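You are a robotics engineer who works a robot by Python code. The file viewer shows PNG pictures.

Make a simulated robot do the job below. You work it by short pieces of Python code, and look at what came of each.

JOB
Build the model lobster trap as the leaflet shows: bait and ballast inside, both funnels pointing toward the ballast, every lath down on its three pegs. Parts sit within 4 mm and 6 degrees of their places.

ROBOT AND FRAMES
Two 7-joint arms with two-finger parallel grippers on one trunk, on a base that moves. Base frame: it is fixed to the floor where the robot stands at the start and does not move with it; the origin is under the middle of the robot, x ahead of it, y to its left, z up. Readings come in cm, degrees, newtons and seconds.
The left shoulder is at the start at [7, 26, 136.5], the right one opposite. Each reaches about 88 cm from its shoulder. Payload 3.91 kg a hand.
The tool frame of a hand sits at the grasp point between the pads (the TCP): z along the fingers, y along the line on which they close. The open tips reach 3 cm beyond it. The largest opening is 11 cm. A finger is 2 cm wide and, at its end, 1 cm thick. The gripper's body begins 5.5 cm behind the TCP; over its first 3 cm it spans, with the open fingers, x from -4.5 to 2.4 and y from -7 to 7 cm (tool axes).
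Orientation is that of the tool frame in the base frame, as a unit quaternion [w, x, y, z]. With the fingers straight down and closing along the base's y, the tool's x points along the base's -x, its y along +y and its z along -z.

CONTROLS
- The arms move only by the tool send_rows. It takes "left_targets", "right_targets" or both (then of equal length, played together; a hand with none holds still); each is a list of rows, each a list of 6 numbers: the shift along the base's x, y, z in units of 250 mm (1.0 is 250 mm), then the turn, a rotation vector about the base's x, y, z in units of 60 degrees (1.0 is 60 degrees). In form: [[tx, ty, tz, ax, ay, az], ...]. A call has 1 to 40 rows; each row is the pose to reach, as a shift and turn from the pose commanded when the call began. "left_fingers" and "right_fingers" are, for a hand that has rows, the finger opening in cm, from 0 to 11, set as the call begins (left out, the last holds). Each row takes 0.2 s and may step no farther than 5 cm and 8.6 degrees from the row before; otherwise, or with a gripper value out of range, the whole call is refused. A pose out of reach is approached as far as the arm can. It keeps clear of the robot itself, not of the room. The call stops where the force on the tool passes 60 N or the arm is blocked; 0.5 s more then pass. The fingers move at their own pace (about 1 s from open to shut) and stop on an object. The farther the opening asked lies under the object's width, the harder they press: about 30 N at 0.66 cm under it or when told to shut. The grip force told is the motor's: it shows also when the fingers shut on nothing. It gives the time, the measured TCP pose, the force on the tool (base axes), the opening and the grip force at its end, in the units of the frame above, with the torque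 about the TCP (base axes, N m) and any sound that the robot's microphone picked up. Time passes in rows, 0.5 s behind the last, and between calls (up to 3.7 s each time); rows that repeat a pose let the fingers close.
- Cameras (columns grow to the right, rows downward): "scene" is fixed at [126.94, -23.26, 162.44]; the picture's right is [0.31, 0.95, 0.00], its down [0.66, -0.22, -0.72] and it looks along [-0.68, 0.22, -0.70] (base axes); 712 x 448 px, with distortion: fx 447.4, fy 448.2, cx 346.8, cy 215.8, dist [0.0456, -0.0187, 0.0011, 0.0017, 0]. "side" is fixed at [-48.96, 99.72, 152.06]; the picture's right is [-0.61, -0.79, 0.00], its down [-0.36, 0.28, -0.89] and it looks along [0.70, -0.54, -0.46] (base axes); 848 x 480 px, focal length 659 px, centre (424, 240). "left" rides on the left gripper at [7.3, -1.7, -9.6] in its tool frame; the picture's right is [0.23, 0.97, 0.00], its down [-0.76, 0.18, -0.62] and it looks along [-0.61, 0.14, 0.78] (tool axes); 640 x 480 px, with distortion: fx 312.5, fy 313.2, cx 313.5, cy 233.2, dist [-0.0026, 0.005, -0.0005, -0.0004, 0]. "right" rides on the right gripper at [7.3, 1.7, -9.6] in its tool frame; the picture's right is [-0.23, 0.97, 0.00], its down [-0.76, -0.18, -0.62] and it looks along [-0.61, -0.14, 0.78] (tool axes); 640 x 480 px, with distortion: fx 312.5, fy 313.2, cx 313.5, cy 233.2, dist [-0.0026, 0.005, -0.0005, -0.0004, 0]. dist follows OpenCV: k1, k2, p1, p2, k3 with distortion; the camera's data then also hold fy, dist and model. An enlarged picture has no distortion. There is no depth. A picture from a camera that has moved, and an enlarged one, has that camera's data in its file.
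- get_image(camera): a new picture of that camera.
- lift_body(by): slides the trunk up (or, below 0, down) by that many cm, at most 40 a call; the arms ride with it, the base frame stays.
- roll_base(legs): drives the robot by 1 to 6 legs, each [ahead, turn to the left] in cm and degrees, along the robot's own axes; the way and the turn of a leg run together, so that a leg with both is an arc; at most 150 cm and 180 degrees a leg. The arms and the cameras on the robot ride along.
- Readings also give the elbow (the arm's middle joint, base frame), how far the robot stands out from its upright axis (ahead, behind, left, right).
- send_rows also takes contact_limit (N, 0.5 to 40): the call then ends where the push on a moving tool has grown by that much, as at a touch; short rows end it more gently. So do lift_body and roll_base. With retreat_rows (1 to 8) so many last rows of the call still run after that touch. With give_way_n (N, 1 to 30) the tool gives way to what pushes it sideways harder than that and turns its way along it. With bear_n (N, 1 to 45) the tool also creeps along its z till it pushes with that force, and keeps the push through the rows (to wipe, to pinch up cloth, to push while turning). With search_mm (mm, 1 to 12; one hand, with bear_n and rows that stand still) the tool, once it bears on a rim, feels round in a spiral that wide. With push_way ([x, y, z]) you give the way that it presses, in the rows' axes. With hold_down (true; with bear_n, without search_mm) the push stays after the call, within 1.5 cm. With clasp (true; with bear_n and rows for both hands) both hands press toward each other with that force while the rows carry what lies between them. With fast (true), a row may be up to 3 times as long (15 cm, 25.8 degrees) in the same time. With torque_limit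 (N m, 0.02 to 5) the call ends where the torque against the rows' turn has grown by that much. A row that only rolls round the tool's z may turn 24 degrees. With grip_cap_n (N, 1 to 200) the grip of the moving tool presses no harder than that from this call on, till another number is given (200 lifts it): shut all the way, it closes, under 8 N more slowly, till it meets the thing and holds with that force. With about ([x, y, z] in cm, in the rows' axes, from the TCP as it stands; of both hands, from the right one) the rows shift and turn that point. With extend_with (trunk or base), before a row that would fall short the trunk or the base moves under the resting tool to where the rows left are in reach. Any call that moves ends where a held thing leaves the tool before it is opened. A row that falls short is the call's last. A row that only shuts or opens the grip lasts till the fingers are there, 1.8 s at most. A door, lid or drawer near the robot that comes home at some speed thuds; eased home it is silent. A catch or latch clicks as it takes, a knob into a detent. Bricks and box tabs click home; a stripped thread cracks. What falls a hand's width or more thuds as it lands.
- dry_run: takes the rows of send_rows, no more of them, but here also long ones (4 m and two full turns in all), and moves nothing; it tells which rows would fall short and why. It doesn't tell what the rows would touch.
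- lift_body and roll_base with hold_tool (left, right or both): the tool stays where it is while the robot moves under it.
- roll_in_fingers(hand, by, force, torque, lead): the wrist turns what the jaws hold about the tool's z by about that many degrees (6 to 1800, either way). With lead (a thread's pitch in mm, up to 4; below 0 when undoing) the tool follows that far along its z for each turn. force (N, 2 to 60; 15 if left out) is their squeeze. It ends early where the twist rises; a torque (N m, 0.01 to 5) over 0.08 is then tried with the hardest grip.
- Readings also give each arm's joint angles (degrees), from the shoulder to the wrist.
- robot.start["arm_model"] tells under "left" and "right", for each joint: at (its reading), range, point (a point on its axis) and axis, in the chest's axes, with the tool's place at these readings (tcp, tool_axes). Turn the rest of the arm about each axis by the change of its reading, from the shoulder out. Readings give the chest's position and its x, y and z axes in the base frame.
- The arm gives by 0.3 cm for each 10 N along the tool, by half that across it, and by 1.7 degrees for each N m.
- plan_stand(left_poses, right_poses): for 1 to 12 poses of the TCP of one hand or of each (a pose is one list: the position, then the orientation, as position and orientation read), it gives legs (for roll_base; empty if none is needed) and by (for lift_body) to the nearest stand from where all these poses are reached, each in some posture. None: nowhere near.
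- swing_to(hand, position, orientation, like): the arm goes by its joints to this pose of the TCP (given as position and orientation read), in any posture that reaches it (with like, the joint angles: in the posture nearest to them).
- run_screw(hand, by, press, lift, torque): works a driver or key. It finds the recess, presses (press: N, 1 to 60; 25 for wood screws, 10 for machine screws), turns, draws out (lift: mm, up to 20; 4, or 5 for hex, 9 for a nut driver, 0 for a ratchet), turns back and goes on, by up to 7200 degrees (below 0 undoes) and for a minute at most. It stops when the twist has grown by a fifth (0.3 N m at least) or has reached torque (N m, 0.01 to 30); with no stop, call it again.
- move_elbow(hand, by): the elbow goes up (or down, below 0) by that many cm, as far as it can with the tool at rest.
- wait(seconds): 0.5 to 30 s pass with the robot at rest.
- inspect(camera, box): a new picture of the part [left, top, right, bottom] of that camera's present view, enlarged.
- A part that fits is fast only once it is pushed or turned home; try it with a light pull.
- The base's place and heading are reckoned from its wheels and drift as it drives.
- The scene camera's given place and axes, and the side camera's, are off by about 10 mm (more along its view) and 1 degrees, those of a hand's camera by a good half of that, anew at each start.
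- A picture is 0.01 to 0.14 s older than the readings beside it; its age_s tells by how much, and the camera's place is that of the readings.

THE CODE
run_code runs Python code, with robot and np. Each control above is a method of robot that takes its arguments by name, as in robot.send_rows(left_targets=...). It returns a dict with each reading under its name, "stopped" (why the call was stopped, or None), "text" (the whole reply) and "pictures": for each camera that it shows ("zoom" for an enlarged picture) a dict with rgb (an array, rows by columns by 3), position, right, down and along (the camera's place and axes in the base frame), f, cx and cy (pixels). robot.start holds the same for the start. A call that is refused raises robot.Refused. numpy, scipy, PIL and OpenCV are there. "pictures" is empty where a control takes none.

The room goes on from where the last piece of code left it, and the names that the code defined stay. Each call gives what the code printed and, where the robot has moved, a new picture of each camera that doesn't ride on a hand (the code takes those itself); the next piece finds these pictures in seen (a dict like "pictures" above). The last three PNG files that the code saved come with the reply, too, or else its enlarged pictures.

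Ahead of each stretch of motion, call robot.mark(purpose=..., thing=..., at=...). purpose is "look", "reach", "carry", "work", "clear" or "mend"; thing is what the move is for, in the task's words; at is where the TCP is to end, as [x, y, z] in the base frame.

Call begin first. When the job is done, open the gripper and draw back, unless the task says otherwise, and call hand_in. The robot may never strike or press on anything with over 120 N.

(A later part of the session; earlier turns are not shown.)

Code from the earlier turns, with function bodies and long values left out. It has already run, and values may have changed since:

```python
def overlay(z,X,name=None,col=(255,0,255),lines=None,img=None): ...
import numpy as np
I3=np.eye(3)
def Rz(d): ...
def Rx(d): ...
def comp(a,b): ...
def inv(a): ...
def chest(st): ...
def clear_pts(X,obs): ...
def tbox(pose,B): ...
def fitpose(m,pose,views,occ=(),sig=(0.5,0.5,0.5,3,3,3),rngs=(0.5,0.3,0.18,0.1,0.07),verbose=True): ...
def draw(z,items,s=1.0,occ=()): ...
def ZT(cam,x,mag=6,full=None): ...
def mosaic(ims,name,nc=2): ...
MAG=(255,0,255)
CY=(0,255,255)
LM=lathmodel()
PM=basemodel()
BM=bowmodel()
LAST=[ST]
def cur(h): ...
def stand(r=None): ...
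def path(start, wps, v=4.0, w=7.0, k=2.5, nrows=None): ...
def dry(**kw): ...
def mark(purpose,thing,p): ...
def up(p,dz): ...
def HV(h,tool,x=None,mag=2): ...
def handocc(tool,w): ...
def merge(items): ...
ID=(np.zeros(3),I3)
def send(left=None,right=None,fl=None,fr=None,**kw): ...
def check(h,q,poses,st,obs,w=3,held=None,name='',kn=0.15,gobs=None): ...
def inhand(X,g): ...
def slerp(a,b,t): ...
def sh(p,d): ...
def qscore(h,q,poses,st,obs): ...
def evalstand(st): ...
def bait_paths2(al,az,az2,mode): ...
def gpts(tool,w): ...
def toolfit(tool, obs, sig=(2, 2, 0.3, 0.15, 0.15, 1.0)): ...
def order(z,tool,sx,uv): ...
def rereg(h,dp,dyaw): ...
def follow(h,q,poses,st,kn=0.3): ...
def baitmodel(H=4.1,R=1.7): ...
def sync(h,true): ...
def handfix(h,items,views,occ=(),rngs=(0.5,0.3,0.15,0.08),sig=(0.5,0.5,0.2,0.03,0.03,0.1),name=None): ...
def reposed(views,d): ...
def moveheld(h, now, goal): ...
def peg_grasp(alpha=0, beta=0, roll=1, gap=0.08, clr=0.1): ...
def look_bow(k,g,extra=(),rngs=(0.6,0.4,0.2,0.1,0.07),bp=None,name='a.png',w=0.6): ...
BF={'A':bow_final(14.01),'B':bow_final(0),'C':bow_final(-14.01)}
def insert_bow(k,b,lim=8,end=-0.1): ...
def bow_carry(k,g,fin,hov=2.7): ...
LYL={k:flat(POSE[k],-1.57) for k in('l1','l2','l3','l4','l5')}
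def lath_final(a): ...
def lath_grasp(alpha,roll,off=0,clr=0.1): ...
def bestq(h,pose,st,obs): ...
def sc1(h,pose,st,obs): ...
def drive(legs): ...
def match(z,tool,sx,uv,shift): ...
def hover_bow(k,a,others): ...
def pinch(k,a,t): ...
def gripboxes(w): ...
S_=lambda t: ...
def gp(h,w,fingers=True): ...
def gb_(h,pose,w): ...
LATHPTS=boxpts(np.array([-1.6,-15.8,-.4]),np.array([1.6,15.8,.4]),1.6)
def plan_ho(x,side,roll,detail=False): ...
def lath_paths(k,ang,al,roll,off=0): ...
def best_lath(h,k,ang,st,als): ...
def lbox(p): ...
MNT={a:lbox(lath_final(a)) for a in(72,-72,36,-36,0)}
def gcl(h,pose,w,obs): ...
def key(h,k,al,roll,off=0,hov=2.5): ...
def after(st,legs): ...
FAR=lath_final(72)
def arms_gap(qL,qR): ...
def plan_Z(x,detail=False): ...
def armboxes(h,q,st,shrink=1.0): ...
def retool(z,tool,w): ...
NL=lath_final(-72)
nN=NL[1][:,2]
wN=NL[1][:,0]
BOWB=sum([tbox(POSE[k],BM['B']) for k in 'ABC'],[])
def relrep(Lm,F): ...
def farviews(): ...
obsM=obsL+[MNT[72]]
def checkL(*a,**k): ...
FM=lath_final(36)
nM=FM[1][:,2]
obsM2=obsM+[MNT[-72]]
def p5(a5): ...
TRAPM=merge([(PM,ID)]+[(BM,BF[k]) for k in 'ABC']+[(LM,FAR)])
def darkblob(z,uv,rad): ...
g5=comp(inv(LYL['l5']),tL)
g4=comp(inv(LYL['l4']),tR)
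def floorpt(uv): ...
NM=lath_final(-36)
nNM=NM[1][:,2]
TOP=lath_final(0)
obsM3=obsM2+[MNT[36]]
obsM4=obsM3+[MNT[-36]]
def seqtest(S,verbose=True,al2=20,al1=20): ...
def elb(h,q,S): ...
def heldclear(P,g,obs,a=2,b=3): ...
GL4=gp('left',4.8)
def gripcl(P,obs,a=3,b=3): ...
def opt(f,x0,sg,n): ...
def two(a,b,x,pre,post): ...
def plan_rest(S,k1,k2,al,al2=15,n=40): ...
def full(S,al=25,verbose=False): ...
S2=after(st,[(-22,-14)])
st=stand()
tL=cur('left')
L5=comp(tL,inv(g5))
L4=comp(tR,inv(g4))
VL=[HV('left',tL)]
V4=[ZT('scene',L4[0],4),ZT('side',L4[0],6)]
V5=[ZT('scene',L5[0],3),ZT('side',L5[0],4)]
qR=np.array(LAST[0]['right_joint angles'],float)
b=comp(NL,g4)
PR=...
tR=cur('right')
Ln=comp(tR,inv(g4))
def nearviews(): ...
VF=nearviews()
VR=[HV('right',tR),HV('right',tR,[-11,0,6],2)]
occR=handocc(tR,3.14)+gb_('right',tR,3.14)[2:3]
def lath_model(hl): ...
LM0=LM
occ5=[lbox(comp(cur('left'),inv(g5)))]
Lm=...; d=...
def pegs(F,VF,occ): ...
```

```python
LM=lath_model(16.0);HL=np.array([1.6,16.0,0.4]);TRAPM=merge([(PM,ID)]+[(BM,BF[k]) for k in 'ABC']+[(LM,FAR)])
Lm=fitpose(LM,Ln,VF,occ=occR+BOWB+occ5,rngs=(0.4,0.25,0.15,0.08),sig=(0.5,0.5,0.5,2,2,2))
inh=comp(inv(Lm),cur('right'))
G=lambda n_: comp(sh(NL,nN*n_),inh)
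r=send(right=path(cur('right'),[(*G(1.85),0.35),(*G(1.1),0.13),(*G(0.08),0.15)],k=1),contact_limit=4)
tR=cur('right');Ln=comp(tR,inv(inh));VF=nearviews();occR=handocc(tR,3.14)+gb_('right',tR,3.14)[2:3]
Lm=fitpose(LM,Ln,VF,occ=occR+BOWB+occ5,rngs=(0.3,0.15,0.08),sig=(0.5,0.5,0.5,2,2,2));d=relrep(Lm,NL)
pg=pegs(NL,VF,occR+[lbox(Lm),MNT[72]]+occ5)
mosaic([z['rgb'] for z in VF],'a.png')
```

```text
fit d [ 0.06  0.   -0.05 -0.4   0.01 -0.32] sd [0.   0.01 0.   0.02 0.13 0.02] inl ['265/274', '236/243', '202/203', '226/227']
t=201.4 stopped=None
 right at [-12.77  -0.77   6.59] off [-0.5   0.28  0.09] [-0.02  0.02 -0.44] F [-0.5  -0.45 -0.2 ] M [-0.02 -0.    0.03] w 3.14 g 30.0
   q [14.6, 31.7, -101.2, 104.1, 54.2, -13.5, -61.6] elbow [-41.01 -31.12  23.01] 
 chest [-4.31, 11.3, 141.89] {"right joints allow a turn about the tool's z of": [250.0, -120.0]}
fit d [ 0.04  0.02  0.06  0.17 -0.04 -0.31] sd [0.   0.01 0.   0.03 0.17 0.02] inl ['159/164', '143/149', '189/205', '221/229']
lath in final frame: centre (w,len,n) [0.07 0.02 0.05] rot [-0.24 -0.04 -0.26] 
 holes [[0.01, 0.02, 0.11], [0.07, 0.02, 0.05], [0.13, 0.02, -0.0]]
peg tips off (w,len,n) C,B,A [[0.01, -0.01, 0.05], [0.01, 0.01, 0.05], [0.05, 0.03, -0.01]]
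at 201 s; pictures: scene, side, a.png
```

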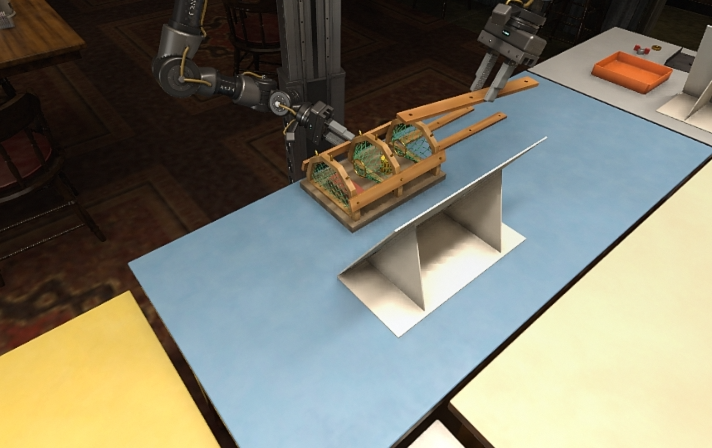

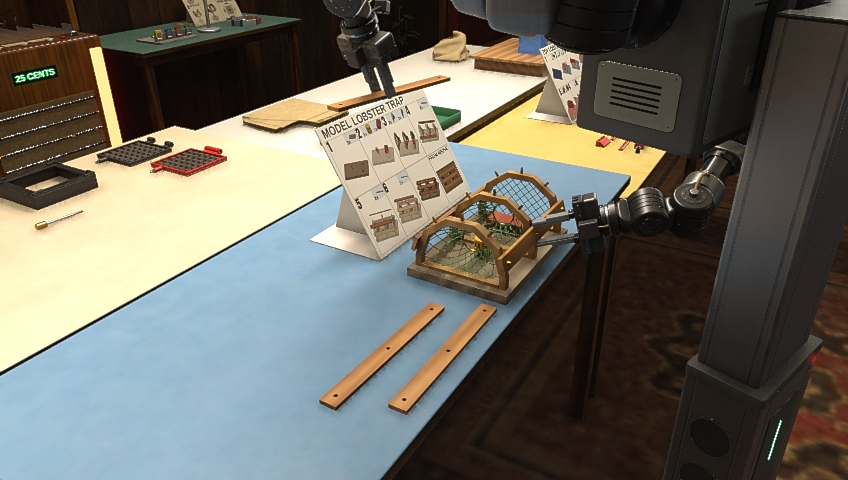

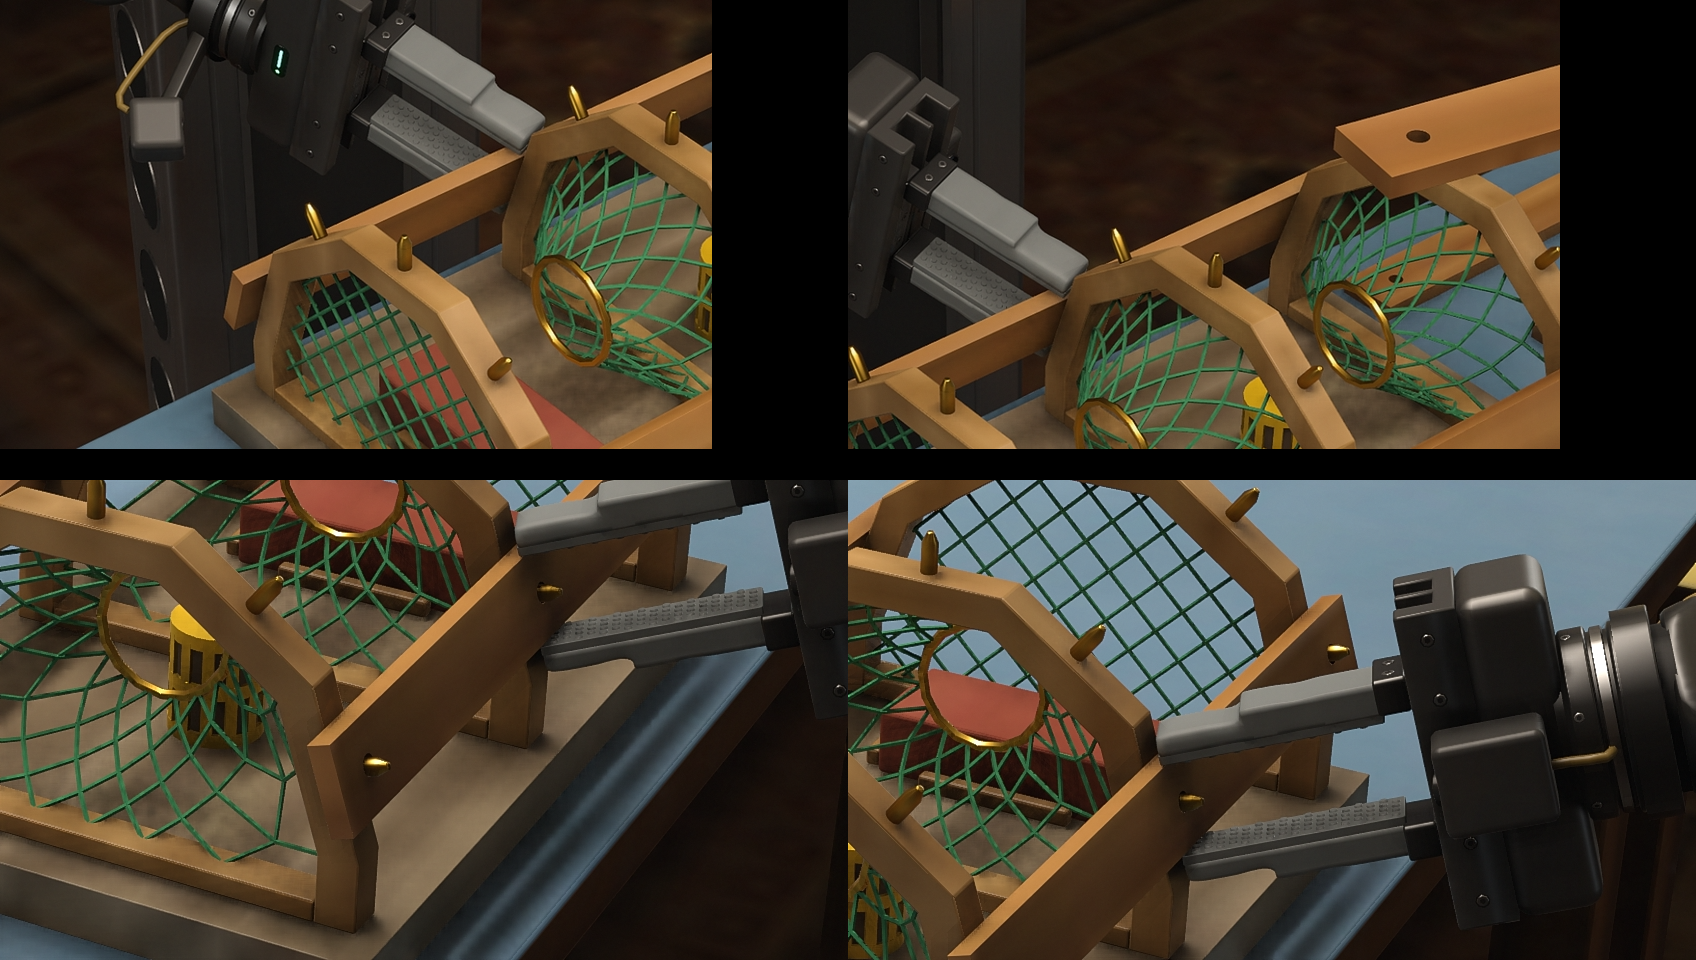

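```python
c_=cur('right');mark('work','lath',c_[0]-nN*0.12)
r=send(right=path(c_,[(*sh(c_,-nN*0.12-wN*0.04),0.06)],k=1),contact_limit=3)
c_=cur('right');park=(c_[0]+[-7,-13,4],c_[1])
P=[c_]*3+path(c_,[(*sh(c_,nN*2.2),1.0),(*park,3)],k=2)
check('right',np.array(r['right_joint angles'],float),P,st,obsM2,w=4.6,name='park')
mark('clear','lath',park[0]);r=send(right=P,fr=4.6)
VF=nearviews();Lm=fitpose(LM,NL,VF,occ=BOWB+occ5+handocc(cur('right'),4.6),rngs=(0.3,0.15,0.08),sig=(0.5,0.5,0.5,2,2,2));d=relrep(Lm,NL)
VG=farviews();Lf=fitpose(LM,FAR,VG,occ=BOWB+occ5,rngs=(0.3,0.15,0.08),sig=(0.5,0.5,0.5,2,2,2));d=relrep(Lf,FAR)
mosaic([draw(z,[(LM,NL,MAG),(PM,ID,CY)],occ=BOWB) for z in VF],'a.png')
tL=cur('left');qL=np.array(LAST[0]['left_joint angles'],float);b=comp(FM,g5)
PL=path(tL,[(*sh(b,nM*8.5+[0,0.5,1]),3.2),(*sh(b,nM*4.3),1.6),(*sh(b,nM*2.8),0.6)],k=2)
checkL('left',qL,PL,st,obsM2,w=3.2,name='far mid');print([round(float(clear_pts(inhand(LATHPTS,g5)@p[1].T+p[0],obsM2).min()),1) for p in PL]);d=dry(left=PL+[b])
```

```text
t=202.3 stopped=None
 right at [-12.74  -0.81   6.54] off [-0.57  0.24  0.11] [ 0.02  0.01 -0.23] F [-1.02 -0.13  0.8 ] M [-0.03 -0.04 -0.01] w 3.14 g 29.9
   q [14.6, 31.7, -101.2, 103.8, 54.2, -13.3, -61.5] elbow [-41.01 -31.12  23.01] 
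 chest [-4.31, 11.3, 141.89] {"right joints allow a turn about the tool's z of": [250.0, -120.0]}
park rows 12 err 0.00 margin 28@11 j4 arm 12.3@2 self 11.4 grip 6.2@0 dq 4 end [  15   55 -105  116   54   -3  -56]
t=205.6 stopped=None
 right at [-19.83 -13.88  10.24] off [-0.66  0.17 -0.19] [ 0.02  0.01 -0.23] F [-0.78  0.2   0.7 ] M [ 0.01  0.01 -0.04] w 4.64 g 0.1
   q [14.6, 54.3, -105.1, 115.7, 55.4, -2.4, -56.7] elbow [-47.02 -41.52  31.81] 
 chest [-4.21, 11.25, 141.75] {"right joints allow a turn about the tool's z of": [230.0, -110.0]}
fit d [-0.05  0.02 -0.02 -0.03 -0.22 -0.16] sd [0.   0.02 0.   0.03 0.16 0.02] inl ['159/167', '147/153', '223/250', '257/277']
lath in final frame: centre (w,len,n) [-0.03  0.02  0.04] rot [-0.16 -0.22 -0.02] 
 holes [[-0.03, 0.02, 0.07], [-0.03, 0.02, 0.04], [-0.03, 0.02, -0.0]]
fit d [ 0.03 -0.04 -0.02 -0.   -0.22 -0.17] sd [0.   0.01 0.01 0.03 0.2  0.03] inl ['214/251', '201/254', '119/129', '119/128']
lath in final frame: centre (w,len,n) [ 0.03 -0.04  0.03] rot [ 0.17 -0.22 -0.05] 
 holes [[0.01, -0.04, -0.01], [0.03, -0.04, 0.03], [0.04, -0.04, 0.07]]
far mid rows 14 err 0.00 margin 18@5 j5 arm 9.5@8 self 11.3 grip 8.9@13 dq 4 end [  75   10 -102   56  -62   37 -107]
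[10.4, 10.9, 11.6, 12.5, 12.7, 10.2, 7.9, 6.1, 4.7, 3.3, 2.4, 1.8, 1.5, 1.3]
dry: every row is in reach
at 206 s; pictures: scene, side, a.png
```

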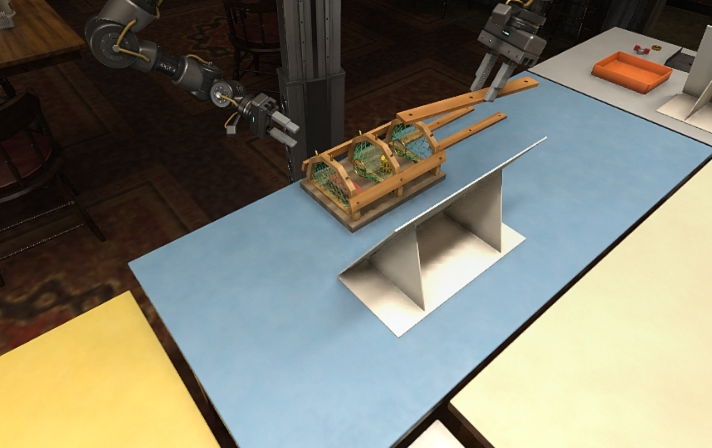

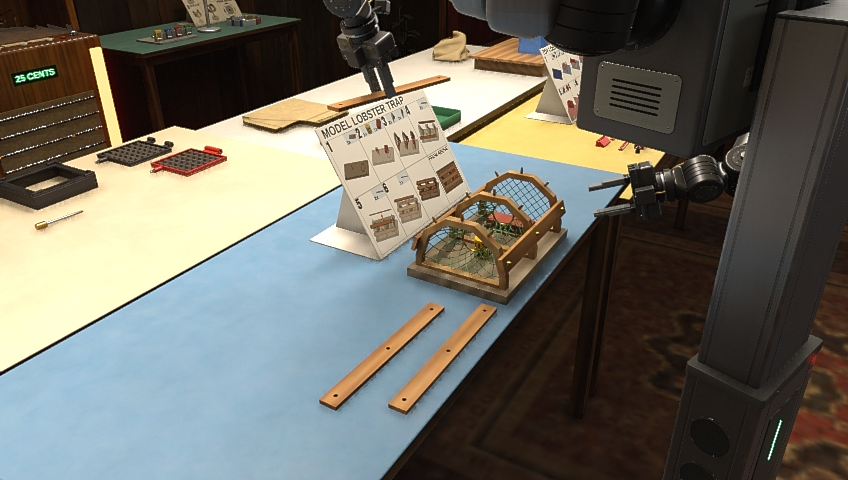

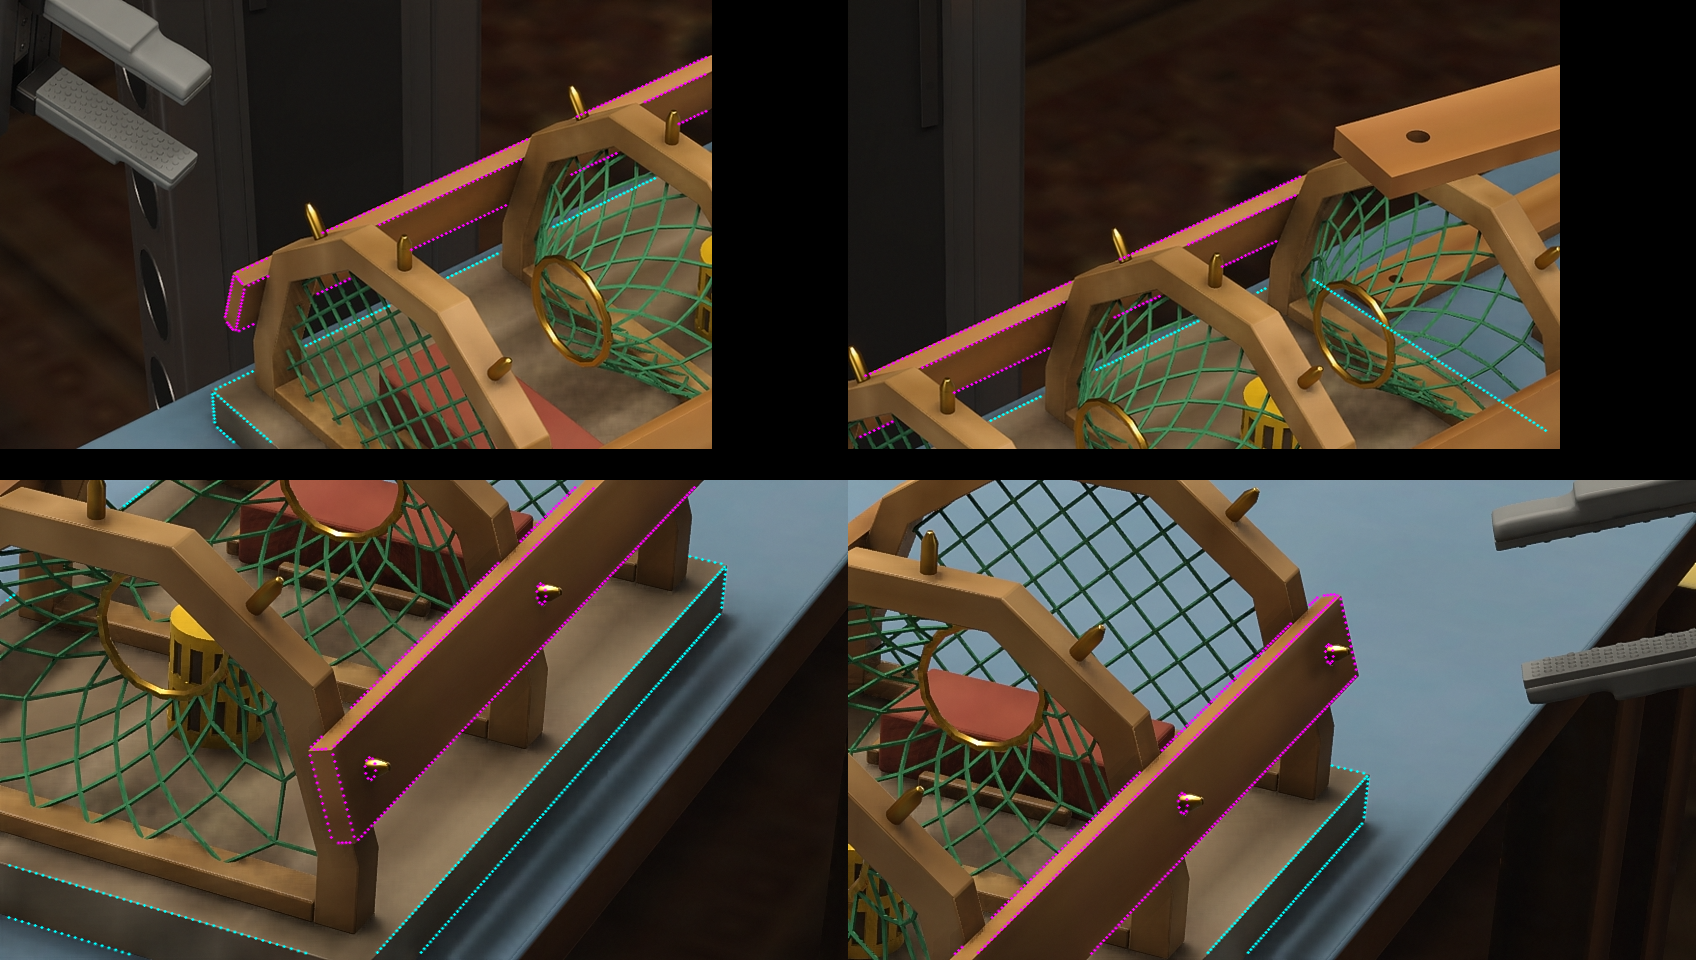

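```python
mark('carry','lath',b[0]);r=send(left=PL)
def views(F):
    c=F[0];return [ZT('scene',c+[0,-9,1],6),ZT('scene',c+[0,9,1],6),ZT('side',c+[0,9,1],6),ZT('side',c+[0,-8,1],6)]
def measure(h,g,F,mounted,w=3.1,rngs=(0.5,0.3,0.15,0.08),name='a.png'):
    t=cur(h);Ln=comp(t,inv(g));VF=views(F);occ=handocc(t,w)+gb_(h,t,w)[2:3]+armboxes(h,LAST[0][h+'_joint angles'],stand(),0.9)
    Lm=fitpose(LM,Ln,VF,occ=occ+BOWB+mounted,rngs=rngs,sig=(0.5,0.5,0.5,2,2,2));relrep(Lm,F)
    pg=pegs(F,VF,occ+[lbox(Lm)]+mounted)
    mosaic([draw(z,[(LM,Lm,MAG)],occ=occ+BOWB+mounted) for z in VF],name);return Lm,pg
Lm,pg=measure('left',g5,FM,[MNT[72],MNT[-72]])
tL=cur('left');VL=[HV('left',tL),HV('left',tL,FM[0]+nM*2,3)];mosaic([draw(z,[(LM,Lm,MAG)]) for z in VL],'b.png')
```

```text
t=208.8 stopped=None
 left at [ 8.54  3.95 14.88] off [-0.6   0.33 -0.2 ] [-0.06 -0.06  0.35] F [-0.32  0.02 -0.8 ] M [0.05 0.01 0.04] w 3.09 g 30.1
   q [74.6, 11.6, -101.9, 59.0, -61.3, 35.4, -104.9] elbow [ 7.77 30.94 45.45] 
 chest [-4.21, 11.24, 141.76] {"left joints allow a turn about the tool's z of": [100.0, -290.0]}
fit d [ 0.11 -0.04 -0.09  0.    0.05 -0.04] sd [0.   0.01 0.   0.03 0.12 0.03] inl ['197/221', '129/142', '224/227', '289/299']
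lath in final frame: centre (w,len,n) [ 0.15 -0.04  2.79] rot [ 0.02  0.05 -0.03] 
 holes [[0.14, -0.04, 2.79], [0.15, -0.04, 2.79], [0.16, -0.04, 2.8]]
peg tips off (w,len,n) C,B,A [[-0.05, -0.01, -0.01], [-0.03, 0.01, 0.01], [0.01, 0.01, 0.05]]
at 209 s; pictures: scene, side, a.png, b.png
```

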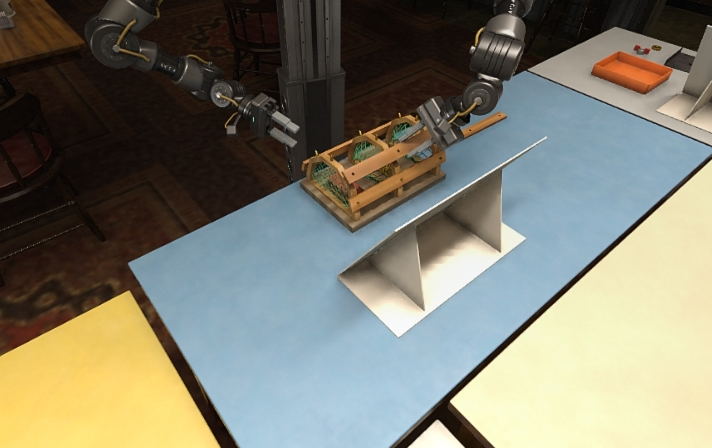

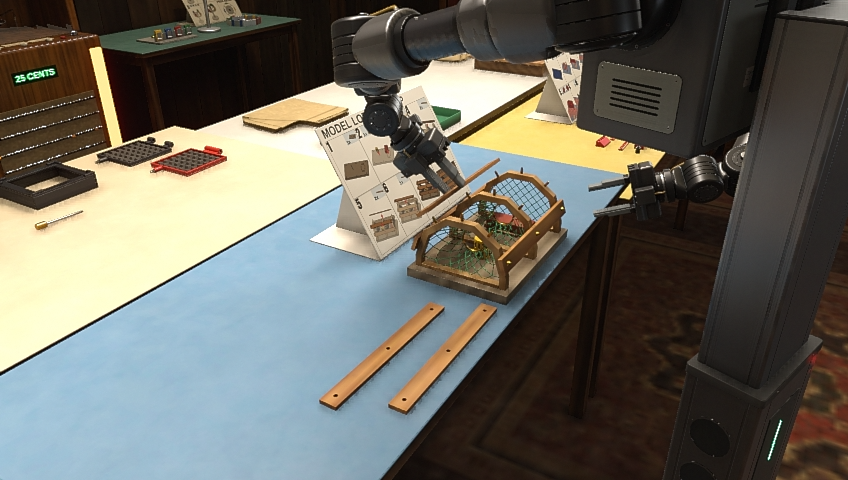

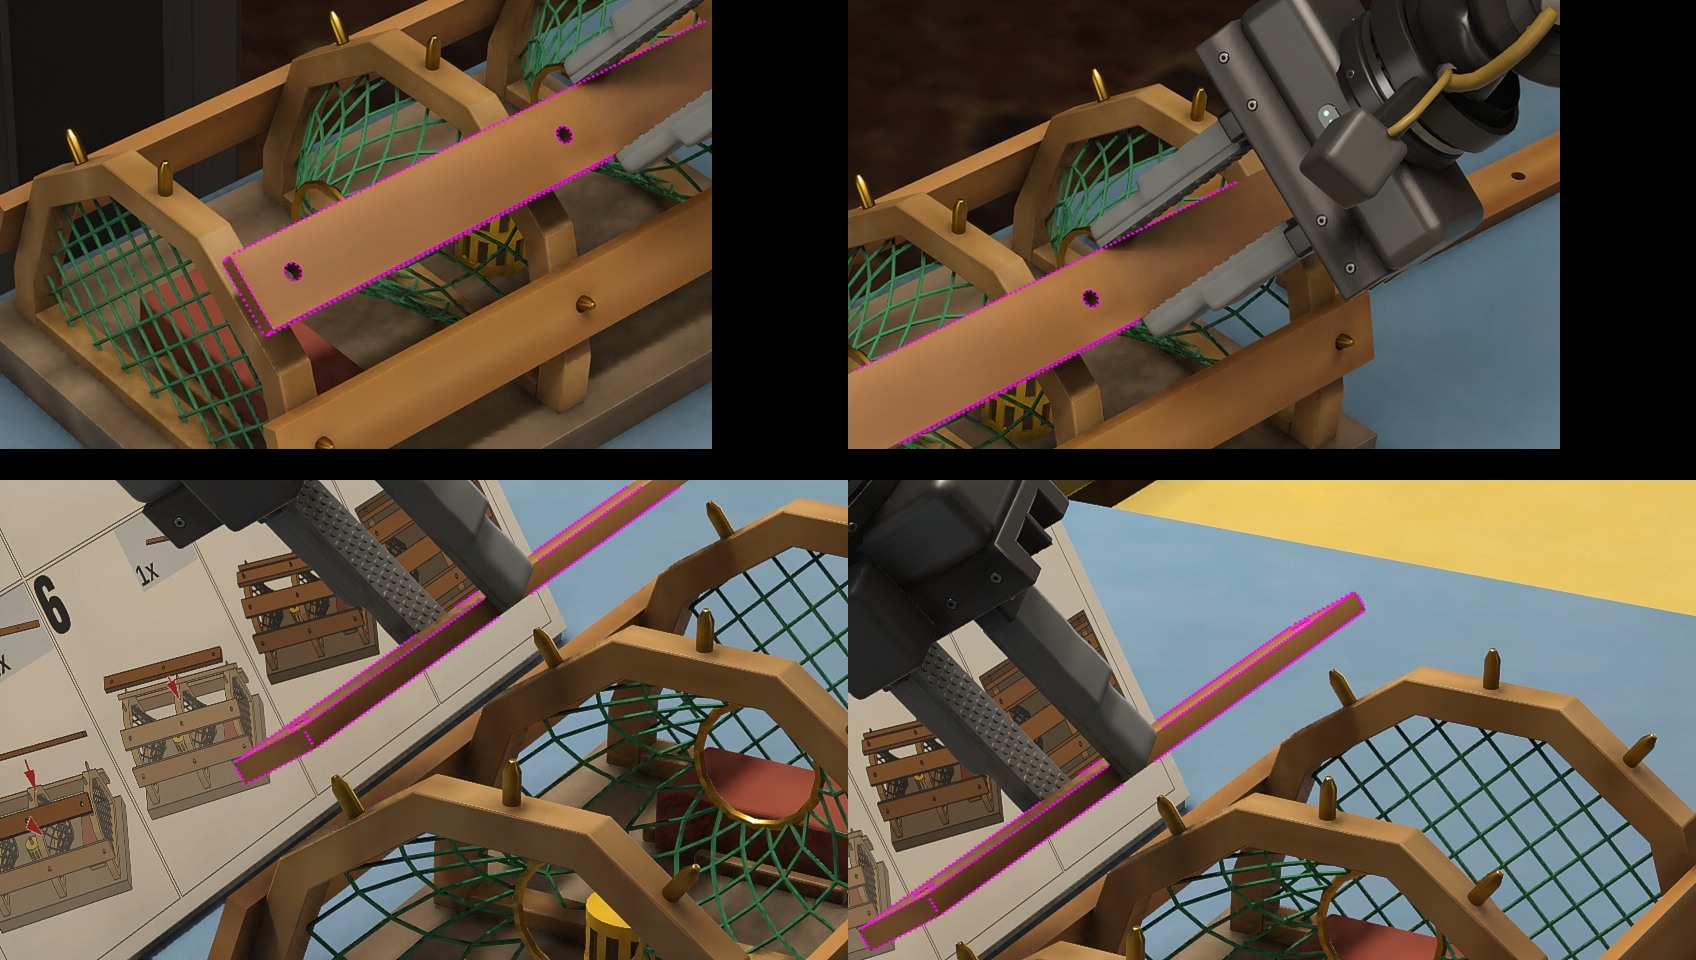

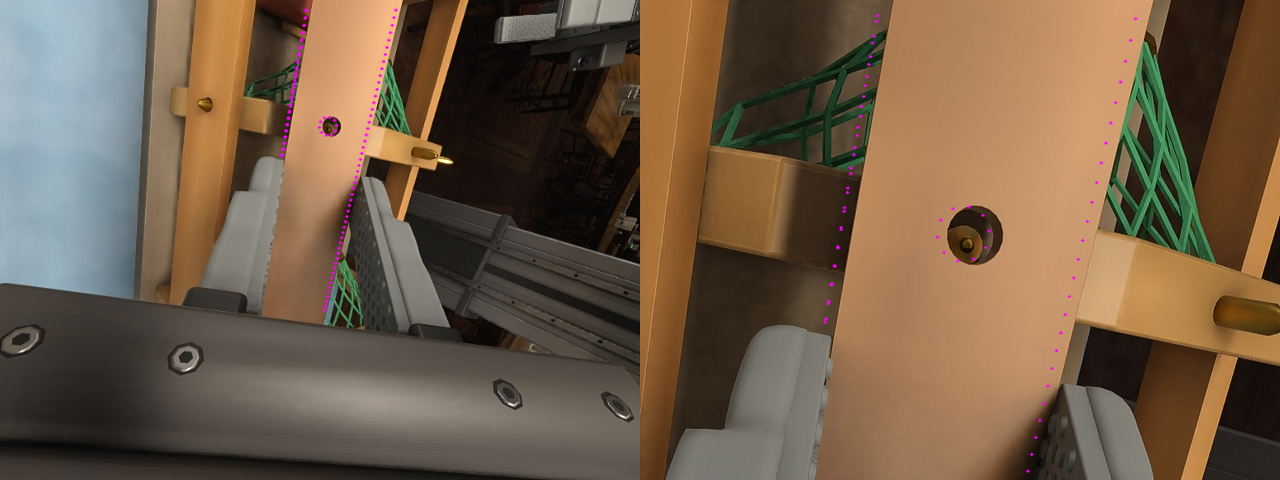

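```python
def target(F,pg):
    m=pg.mean(0);yaw=-np.degrees((pg[2,0]-pg[0,0])/28.02);pit=np.degrees((pg[2,2]-pg[0,2])/28.02)
    return comp(F,(m,Rz(yaw)@Rx(pit)))
def insert(h,Lm,F,pg,end=0.04):
    T=target(F,pg);inh=comp(inv(Lm),cur(h));n=F[1][:,2];G=lambda k: comp(sh(T,n*k),inh)
    r=send(**{h:path(cur(h),[(*G(1.85),0.35),(*G(1.1),0.13),(*G(end),0.15)],k=1)},contact_limit=4);return inh,r
inh,r=insert('left',Lm,FM,pg)
Lm,pg=measure('left',inh,FM,[MNT[72],MNT[-72]],rngs=(0.3,0.15,0.08))
```

```text
t=212.5 stopped=None
 left at [ 6.69  4.07 12.86] off [-0.71  0.41 -0.11] [0.   0.06 0.42] F [0.05 0.41 0.8 ] M [ 0.14 -0.   -0.07] w 3.09 g 30.4
   q [71.9, 12.3, -101.3, 61.4, -59.5, 32.2, -104.0] elbow [ 7.56 31.74 43.52] 
 chest [-4.21, 11.25, 141.76] {"left joints allow a turn about the tool's z of": [100.0, -290.0]}
fit d [ 0.01  0.05 -0.02  0.01 -0.01  0.16] sd [0.   0.01 0.   0.03 0.13 0.03] inl ['184/210', '105/120', '247/280', '202/225']
lath in final frame: centre (w,len,n) [-0.01  0.05  0.04] rot [ 0.03 -0.01  0.02] 
 holes [[-0.0, 0.05, 0.04], [-0.01, 0.05, 0.04], [-0.01, 0.05, 0.05]]
peg tips off (w,len,n) C,B,A [[-0.05, -0.02, -0.01], [-0.02, 0.01, -0.0], [0.02, 0.01, 0.04]]
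at 212 s; pictures: scene, side, a.png
```

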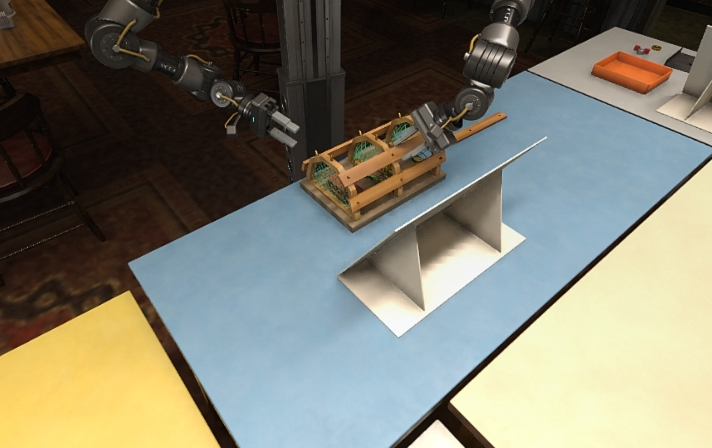

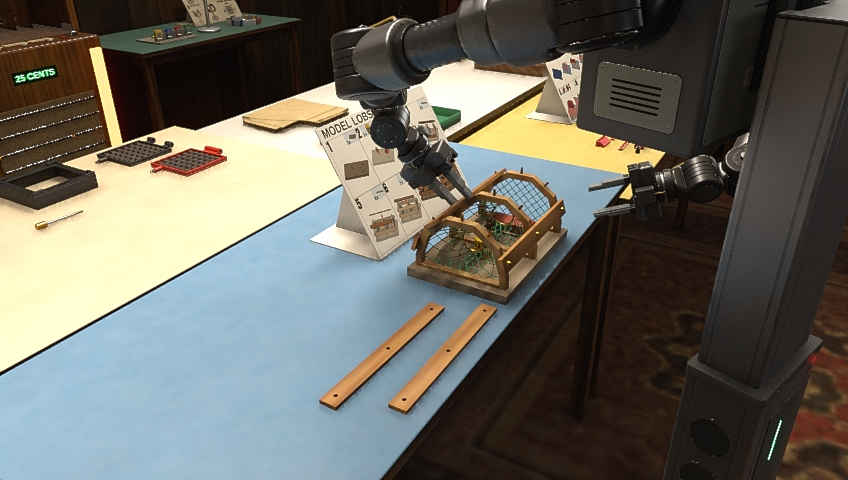

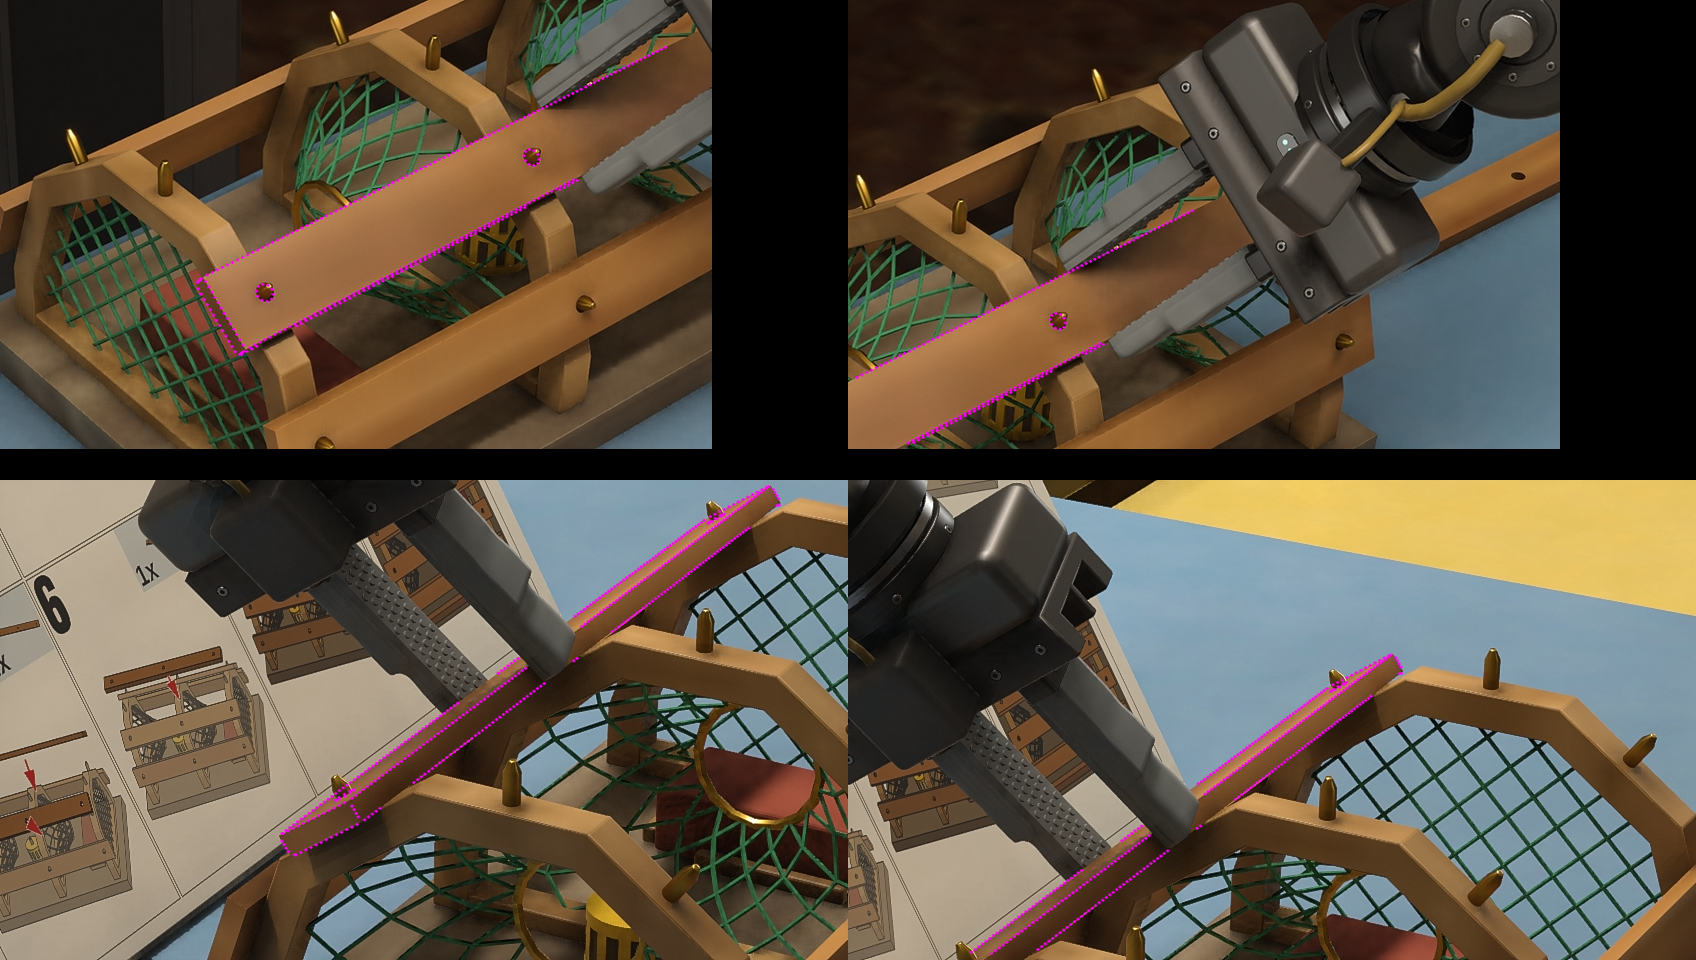

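```python
c_=cur('left');mark('work','lath',c_[0]-nM*0.12)
r=send(left=path(c_,[(*sh(c_,-nM*0.12),0.06)],k=1),contact_limit=4)
qL=np.array(r['left_joint angles'],float);cL=cur('left');st=stand()
def rest(a_,t_,al,al2=15,verbose=False):
    S=after(st,[(a_,t_)]);Tb=comp(chest(st),inv(chest(S)));out=[]
    def go(q,P,S,obs,name,held=None):
        s,q2=qscore('left',q,P,S,obs);out.append(round(float(s),1))
        if verbose: checkL('left',q,P,S,obs,w=4.0,name=name,held=held)
        return q2
    g=lath_grasp(al,-1,0);a=comp(LYL['l2'],g);pre=comp(Tb,up(a,7))
    P0=[cL]*3+path(cL,[(*sh(cL,nM*2.5),1.1),(np.array([11,21,17.]),slerp(cL[1],pre[1],0.6)),(*pre,3.5)],k=2)
    q=go(qL,P0,st,obsM3,'away');q=go(q,path(up(a,7),[(*a,1.5)]),S,obsM3,'l2')
    b=comp(NM,g);q=go(q,two(a,b,np.array([-0.5,37,16.5,0.1,-5.5,9,19,0.65]),[(*up(a,1.5),1)],[(*sh(b,nNM*4.2),2.5),(*sh(b,nNM*2.6),1)])+[b],S,obsM3,'near mid',inhand(LATHPTS,g))
    g=lath_grasp(al2,-1,0);a=comp(LYL['l1'],g)
    q=go(q,two(b,a,np.array([-7,11,19,0.45,-6,28,14,0.9]),[(*sh(b,nNM*2.5),1.2)],[(*up(a,6),3),(*up(a,3.5),1.5)])+[a],S,obsM4,'l1')
    b=comp(TOP,g);q=go(q,path(a,[(*up(a,1.5),1),(np.array([-2,a[0][1]-1,20.]),a[1]),sh(b,[0,3,6]),(*up(b,2.6),1.2),(*b,1)],k=2),S,obsM4,'top',inhand(LATHPTS,g))
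    return out
for a_ in(-11,-13,-15,-17):
    for t_ in(0,5):
        print(a_,t_,[rest(a_,t_,al) for al in(20,24,28)])
```

```text
t=213.3 stopped=None
 left at [ 6.65  4.01 12.9 ] off [-0.68  0.35  0.03] [0.   0.06 0.42] F [0.74 0.24 0.6 ] M [ 0.02  0.02 -0.01] w 3.09 g 29.9
   q [71.9, 12.1, -101.3, 61.3, -59.5, 32.2, -104.0] elbow [ 7.47 31.78 43.52] 
 chest [-4.21, 11.26, 141.76] {"left joints allow a turn about the tool's z of": [100.0, -290.0]}
-11 0 [[7.7, 11.5, 2.5, 4.3, 7.0], [7.7, 10.8, 4.8, 5.1, 5.5], [7.7, 10.1, 7.8, 5.8, 4.8]]
-11 5 [[7.7, 11.1, 4.3, 5.2, 6.2], [7.7, 10.3, 7.3, 6.1, 5.6], [7.7, 9.7, 9.2, 6.6, 4.9]]
-13 0 [[7.7, 11.5, 4.1, 5.1, 6.1], [7.7, 10.7, 7.1, 6.1, 5.6], [7.7, 10.1, 9.0, 6.7, 4.9]]
-13 5 [[7.7, 10.9, 6.1, 6.3, 6.3], [7.7, 10.2, 8.0, 6.9, 5.8], [7.7, 9.6, 9.5, 7.4, 5.1]]
-15 0 [[7.7, 11.3, 5.9, 6.2, 6.3], [7.7, 10.6, 9.0, 6.9, 5.7], [7.7, 10.0, 10.1, 7.5, 5.1]]
-15 5 [[7.7, 10.7, 6.7, 6.9, 5.4], [7.7, 10.0, 8.3, 7.7, 5.4], [7.7, 9.4, 9.5, 8.0, 5.3]]
-17 0 [[7.7, 11.2, 7.5, 7.1, 6.5], [7.7, 10.5, 9.7, 7.7, 5.9], [7.7, 9.9, 10.0, 8.0, 5.3]]
-17 5 [[7.7, 10.5, 7.0, 7.1, 4.1], [7.7, 9.8, 8.4, 8.3, 4.1], [7.7, 9.2, 9.3, 8.5, 4.1]]
at 213 s; pictures: scene, side
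```

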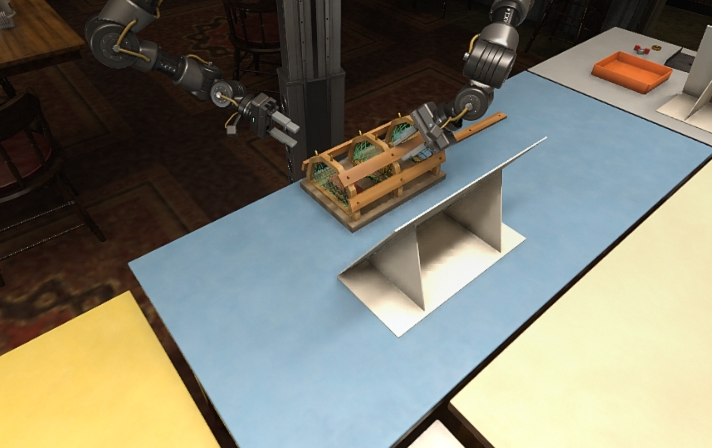

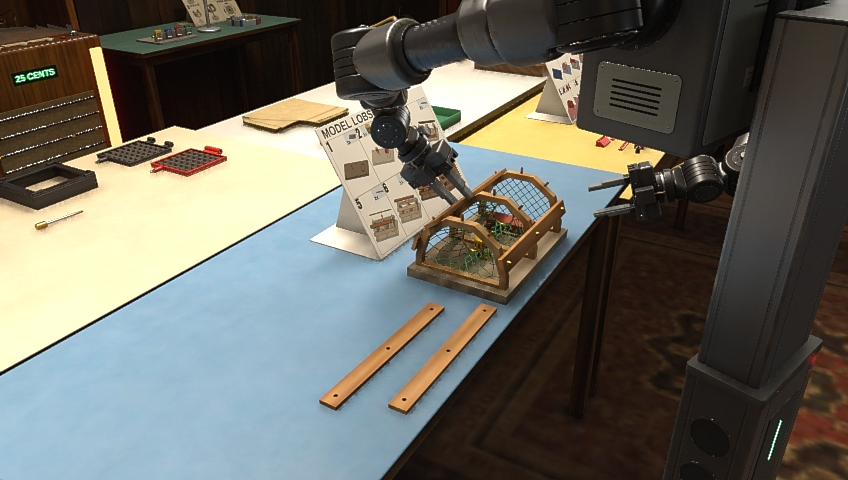

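```python
S3=after(st,[(-16,0)]);g2=lath_grasp(22,-1,2);a2=comp(LYL['l2'],g2);pre=comp(comp(chest(st),inv(chest(S3))),up(a2,4.5))
P0=[cL]*3+path(cL,[(*sh(cL,nM*2.8),1.1),(np.array([13,20,17.]),slerp(cL[1],pre[1],0.6)),(*up(pre,4),3.5),(*pre,2)],k=2)
checkL('left',qL,P0,st,obsM3,w=4.8,name='away');print([round(float(clear_pts(GL4@p[1].T+p[0],obsM3).min()),1) for p in P0]);d=dry(left=P0)
if 'every row' in d['text']:
    mark('clear','lath',pre[0]);r=send(left=P0,fl=4.8)
    mark('reach','lath',a2[0]);r=drive([[-16,0]]);st=stand()
tL=cur('left');VL=[HV('left',tL),HV('left',tL,LYL['l2'][0]+[0,1,0],2)];VS=[ZT('scene',tL[0]+[0,0,1],6),ZT('side',tL[0]+[0,0,1],5)]
its=[(LM,LYL['l2'],MAG),(LM,LYL['l1'],MAG),(TRAPM,ID,CY)]
mosaic([draw(z,its) for z in VL]+[overlay(z,gpts(tL,4.8),col=(0,255,0),img=draw(z,its[:2])) for z in VS],'a.png')
Lf=fitpose(LM,FM,views(FM),occ=BOWB,rngs=(0.3,0.15,0.08),sig=(0.5,0.5,0.5,2,2,2));d=relrep(Lf,FM)
```

```text
away rows 20 err 0.00 margin 23@6 j5 arm 10.0@5 self 11.2 grip 5.8@0 dq 8 end [  66   55 -107   82  -37    8 -138]
[0.6, 0.6, 0.6, 0.6, 0.7, 1.5, 2.3, 3.0, 3.4, 3.9, 5.4, 7.0, 9.1, 11.8, 10.7, 9.6, 8.2, 6.5, 5.1, 4.6]
dry: every row is in reach
t=218.1 stopped=None
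 left at [14.94 38.33  5.6 ] off [-0.61  0.25 -0.19] [-0.15  0.32  0.27] F [ 0.07  0.19 -0.6 ] M [-0.01  0.01 -0.04] w 4.79 g 0.1
   q [64.7, 56.3, -104.8, 83.3, -38.3, 7.2, -138.4] elbow [ 0.84 59.74 44.87] 
 chest [-4.23, 11.27, 141.76] {"left joints allow a turn about the tool's z of": [40.0, -330.0]}
[-20.15, 9.75, 5.5] [-57.69  19.22 -16.94  55.9 ]
t=220.3 stopped=None
 right at [-34.72  -9.13  10.28] off [-0.56  0.28 -0.15] [-0.14  0.07 -0.32] F [-0.93 -0.17  0.  ] M [ 0.03 -0.03 -0.01] w 4.64 g 0.0
   q [14.5, 54.2, -105.1, 115.8, 55.5, -2.5, -56.8] elbow [-62.28 -36.92  32.08]
 left at [-0.31 43.15  5.68] off [-0.7   0.3  -0.11] [-0.14  0.14  0.47] F [-0.05 -0.41  0.5 ] M [0.01 0.04 0.02] w 4.79 g 0.0
   q [64.6, 56.4, -104.7, 83.5, -38.0, 6.9, -138.5] elbow [-14.86  64.57  45.29] 
 chest [-19.92, 9.81, 141.76] 
Traceback (most recent call last):
  File "code136", line 9, in <module>
    mosaic([draw(z,its) for z in VL]+[overlay(z,gpts(tL,4.8),col=(0,255,0),img=draw(z,its[:2])) for z in VS],'a.png')
                                                ~~~~^^^^^^^^
  File "code48", line 2, in gpts
    def gpts(tool,w): return np.vstack([screws(1),screws(-1),fingerpts(w)])@tool[1].T+tool[0]
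                                        ~~~~~~^^^
  File "code30", line 15, in screws
    def screws(sx): return np.array([[sx*G['sx'],y,G['sz']] for y in(-G['y1'],-G['y2'],G['y2'],G['y1'])])
                                                                      ~^^^^^^
TypeError: 'function' object is not subscriptable
at 220 s; pictures: scene, side, 491_zoom.png, 492_zoom.png, 493_zoom.png
```

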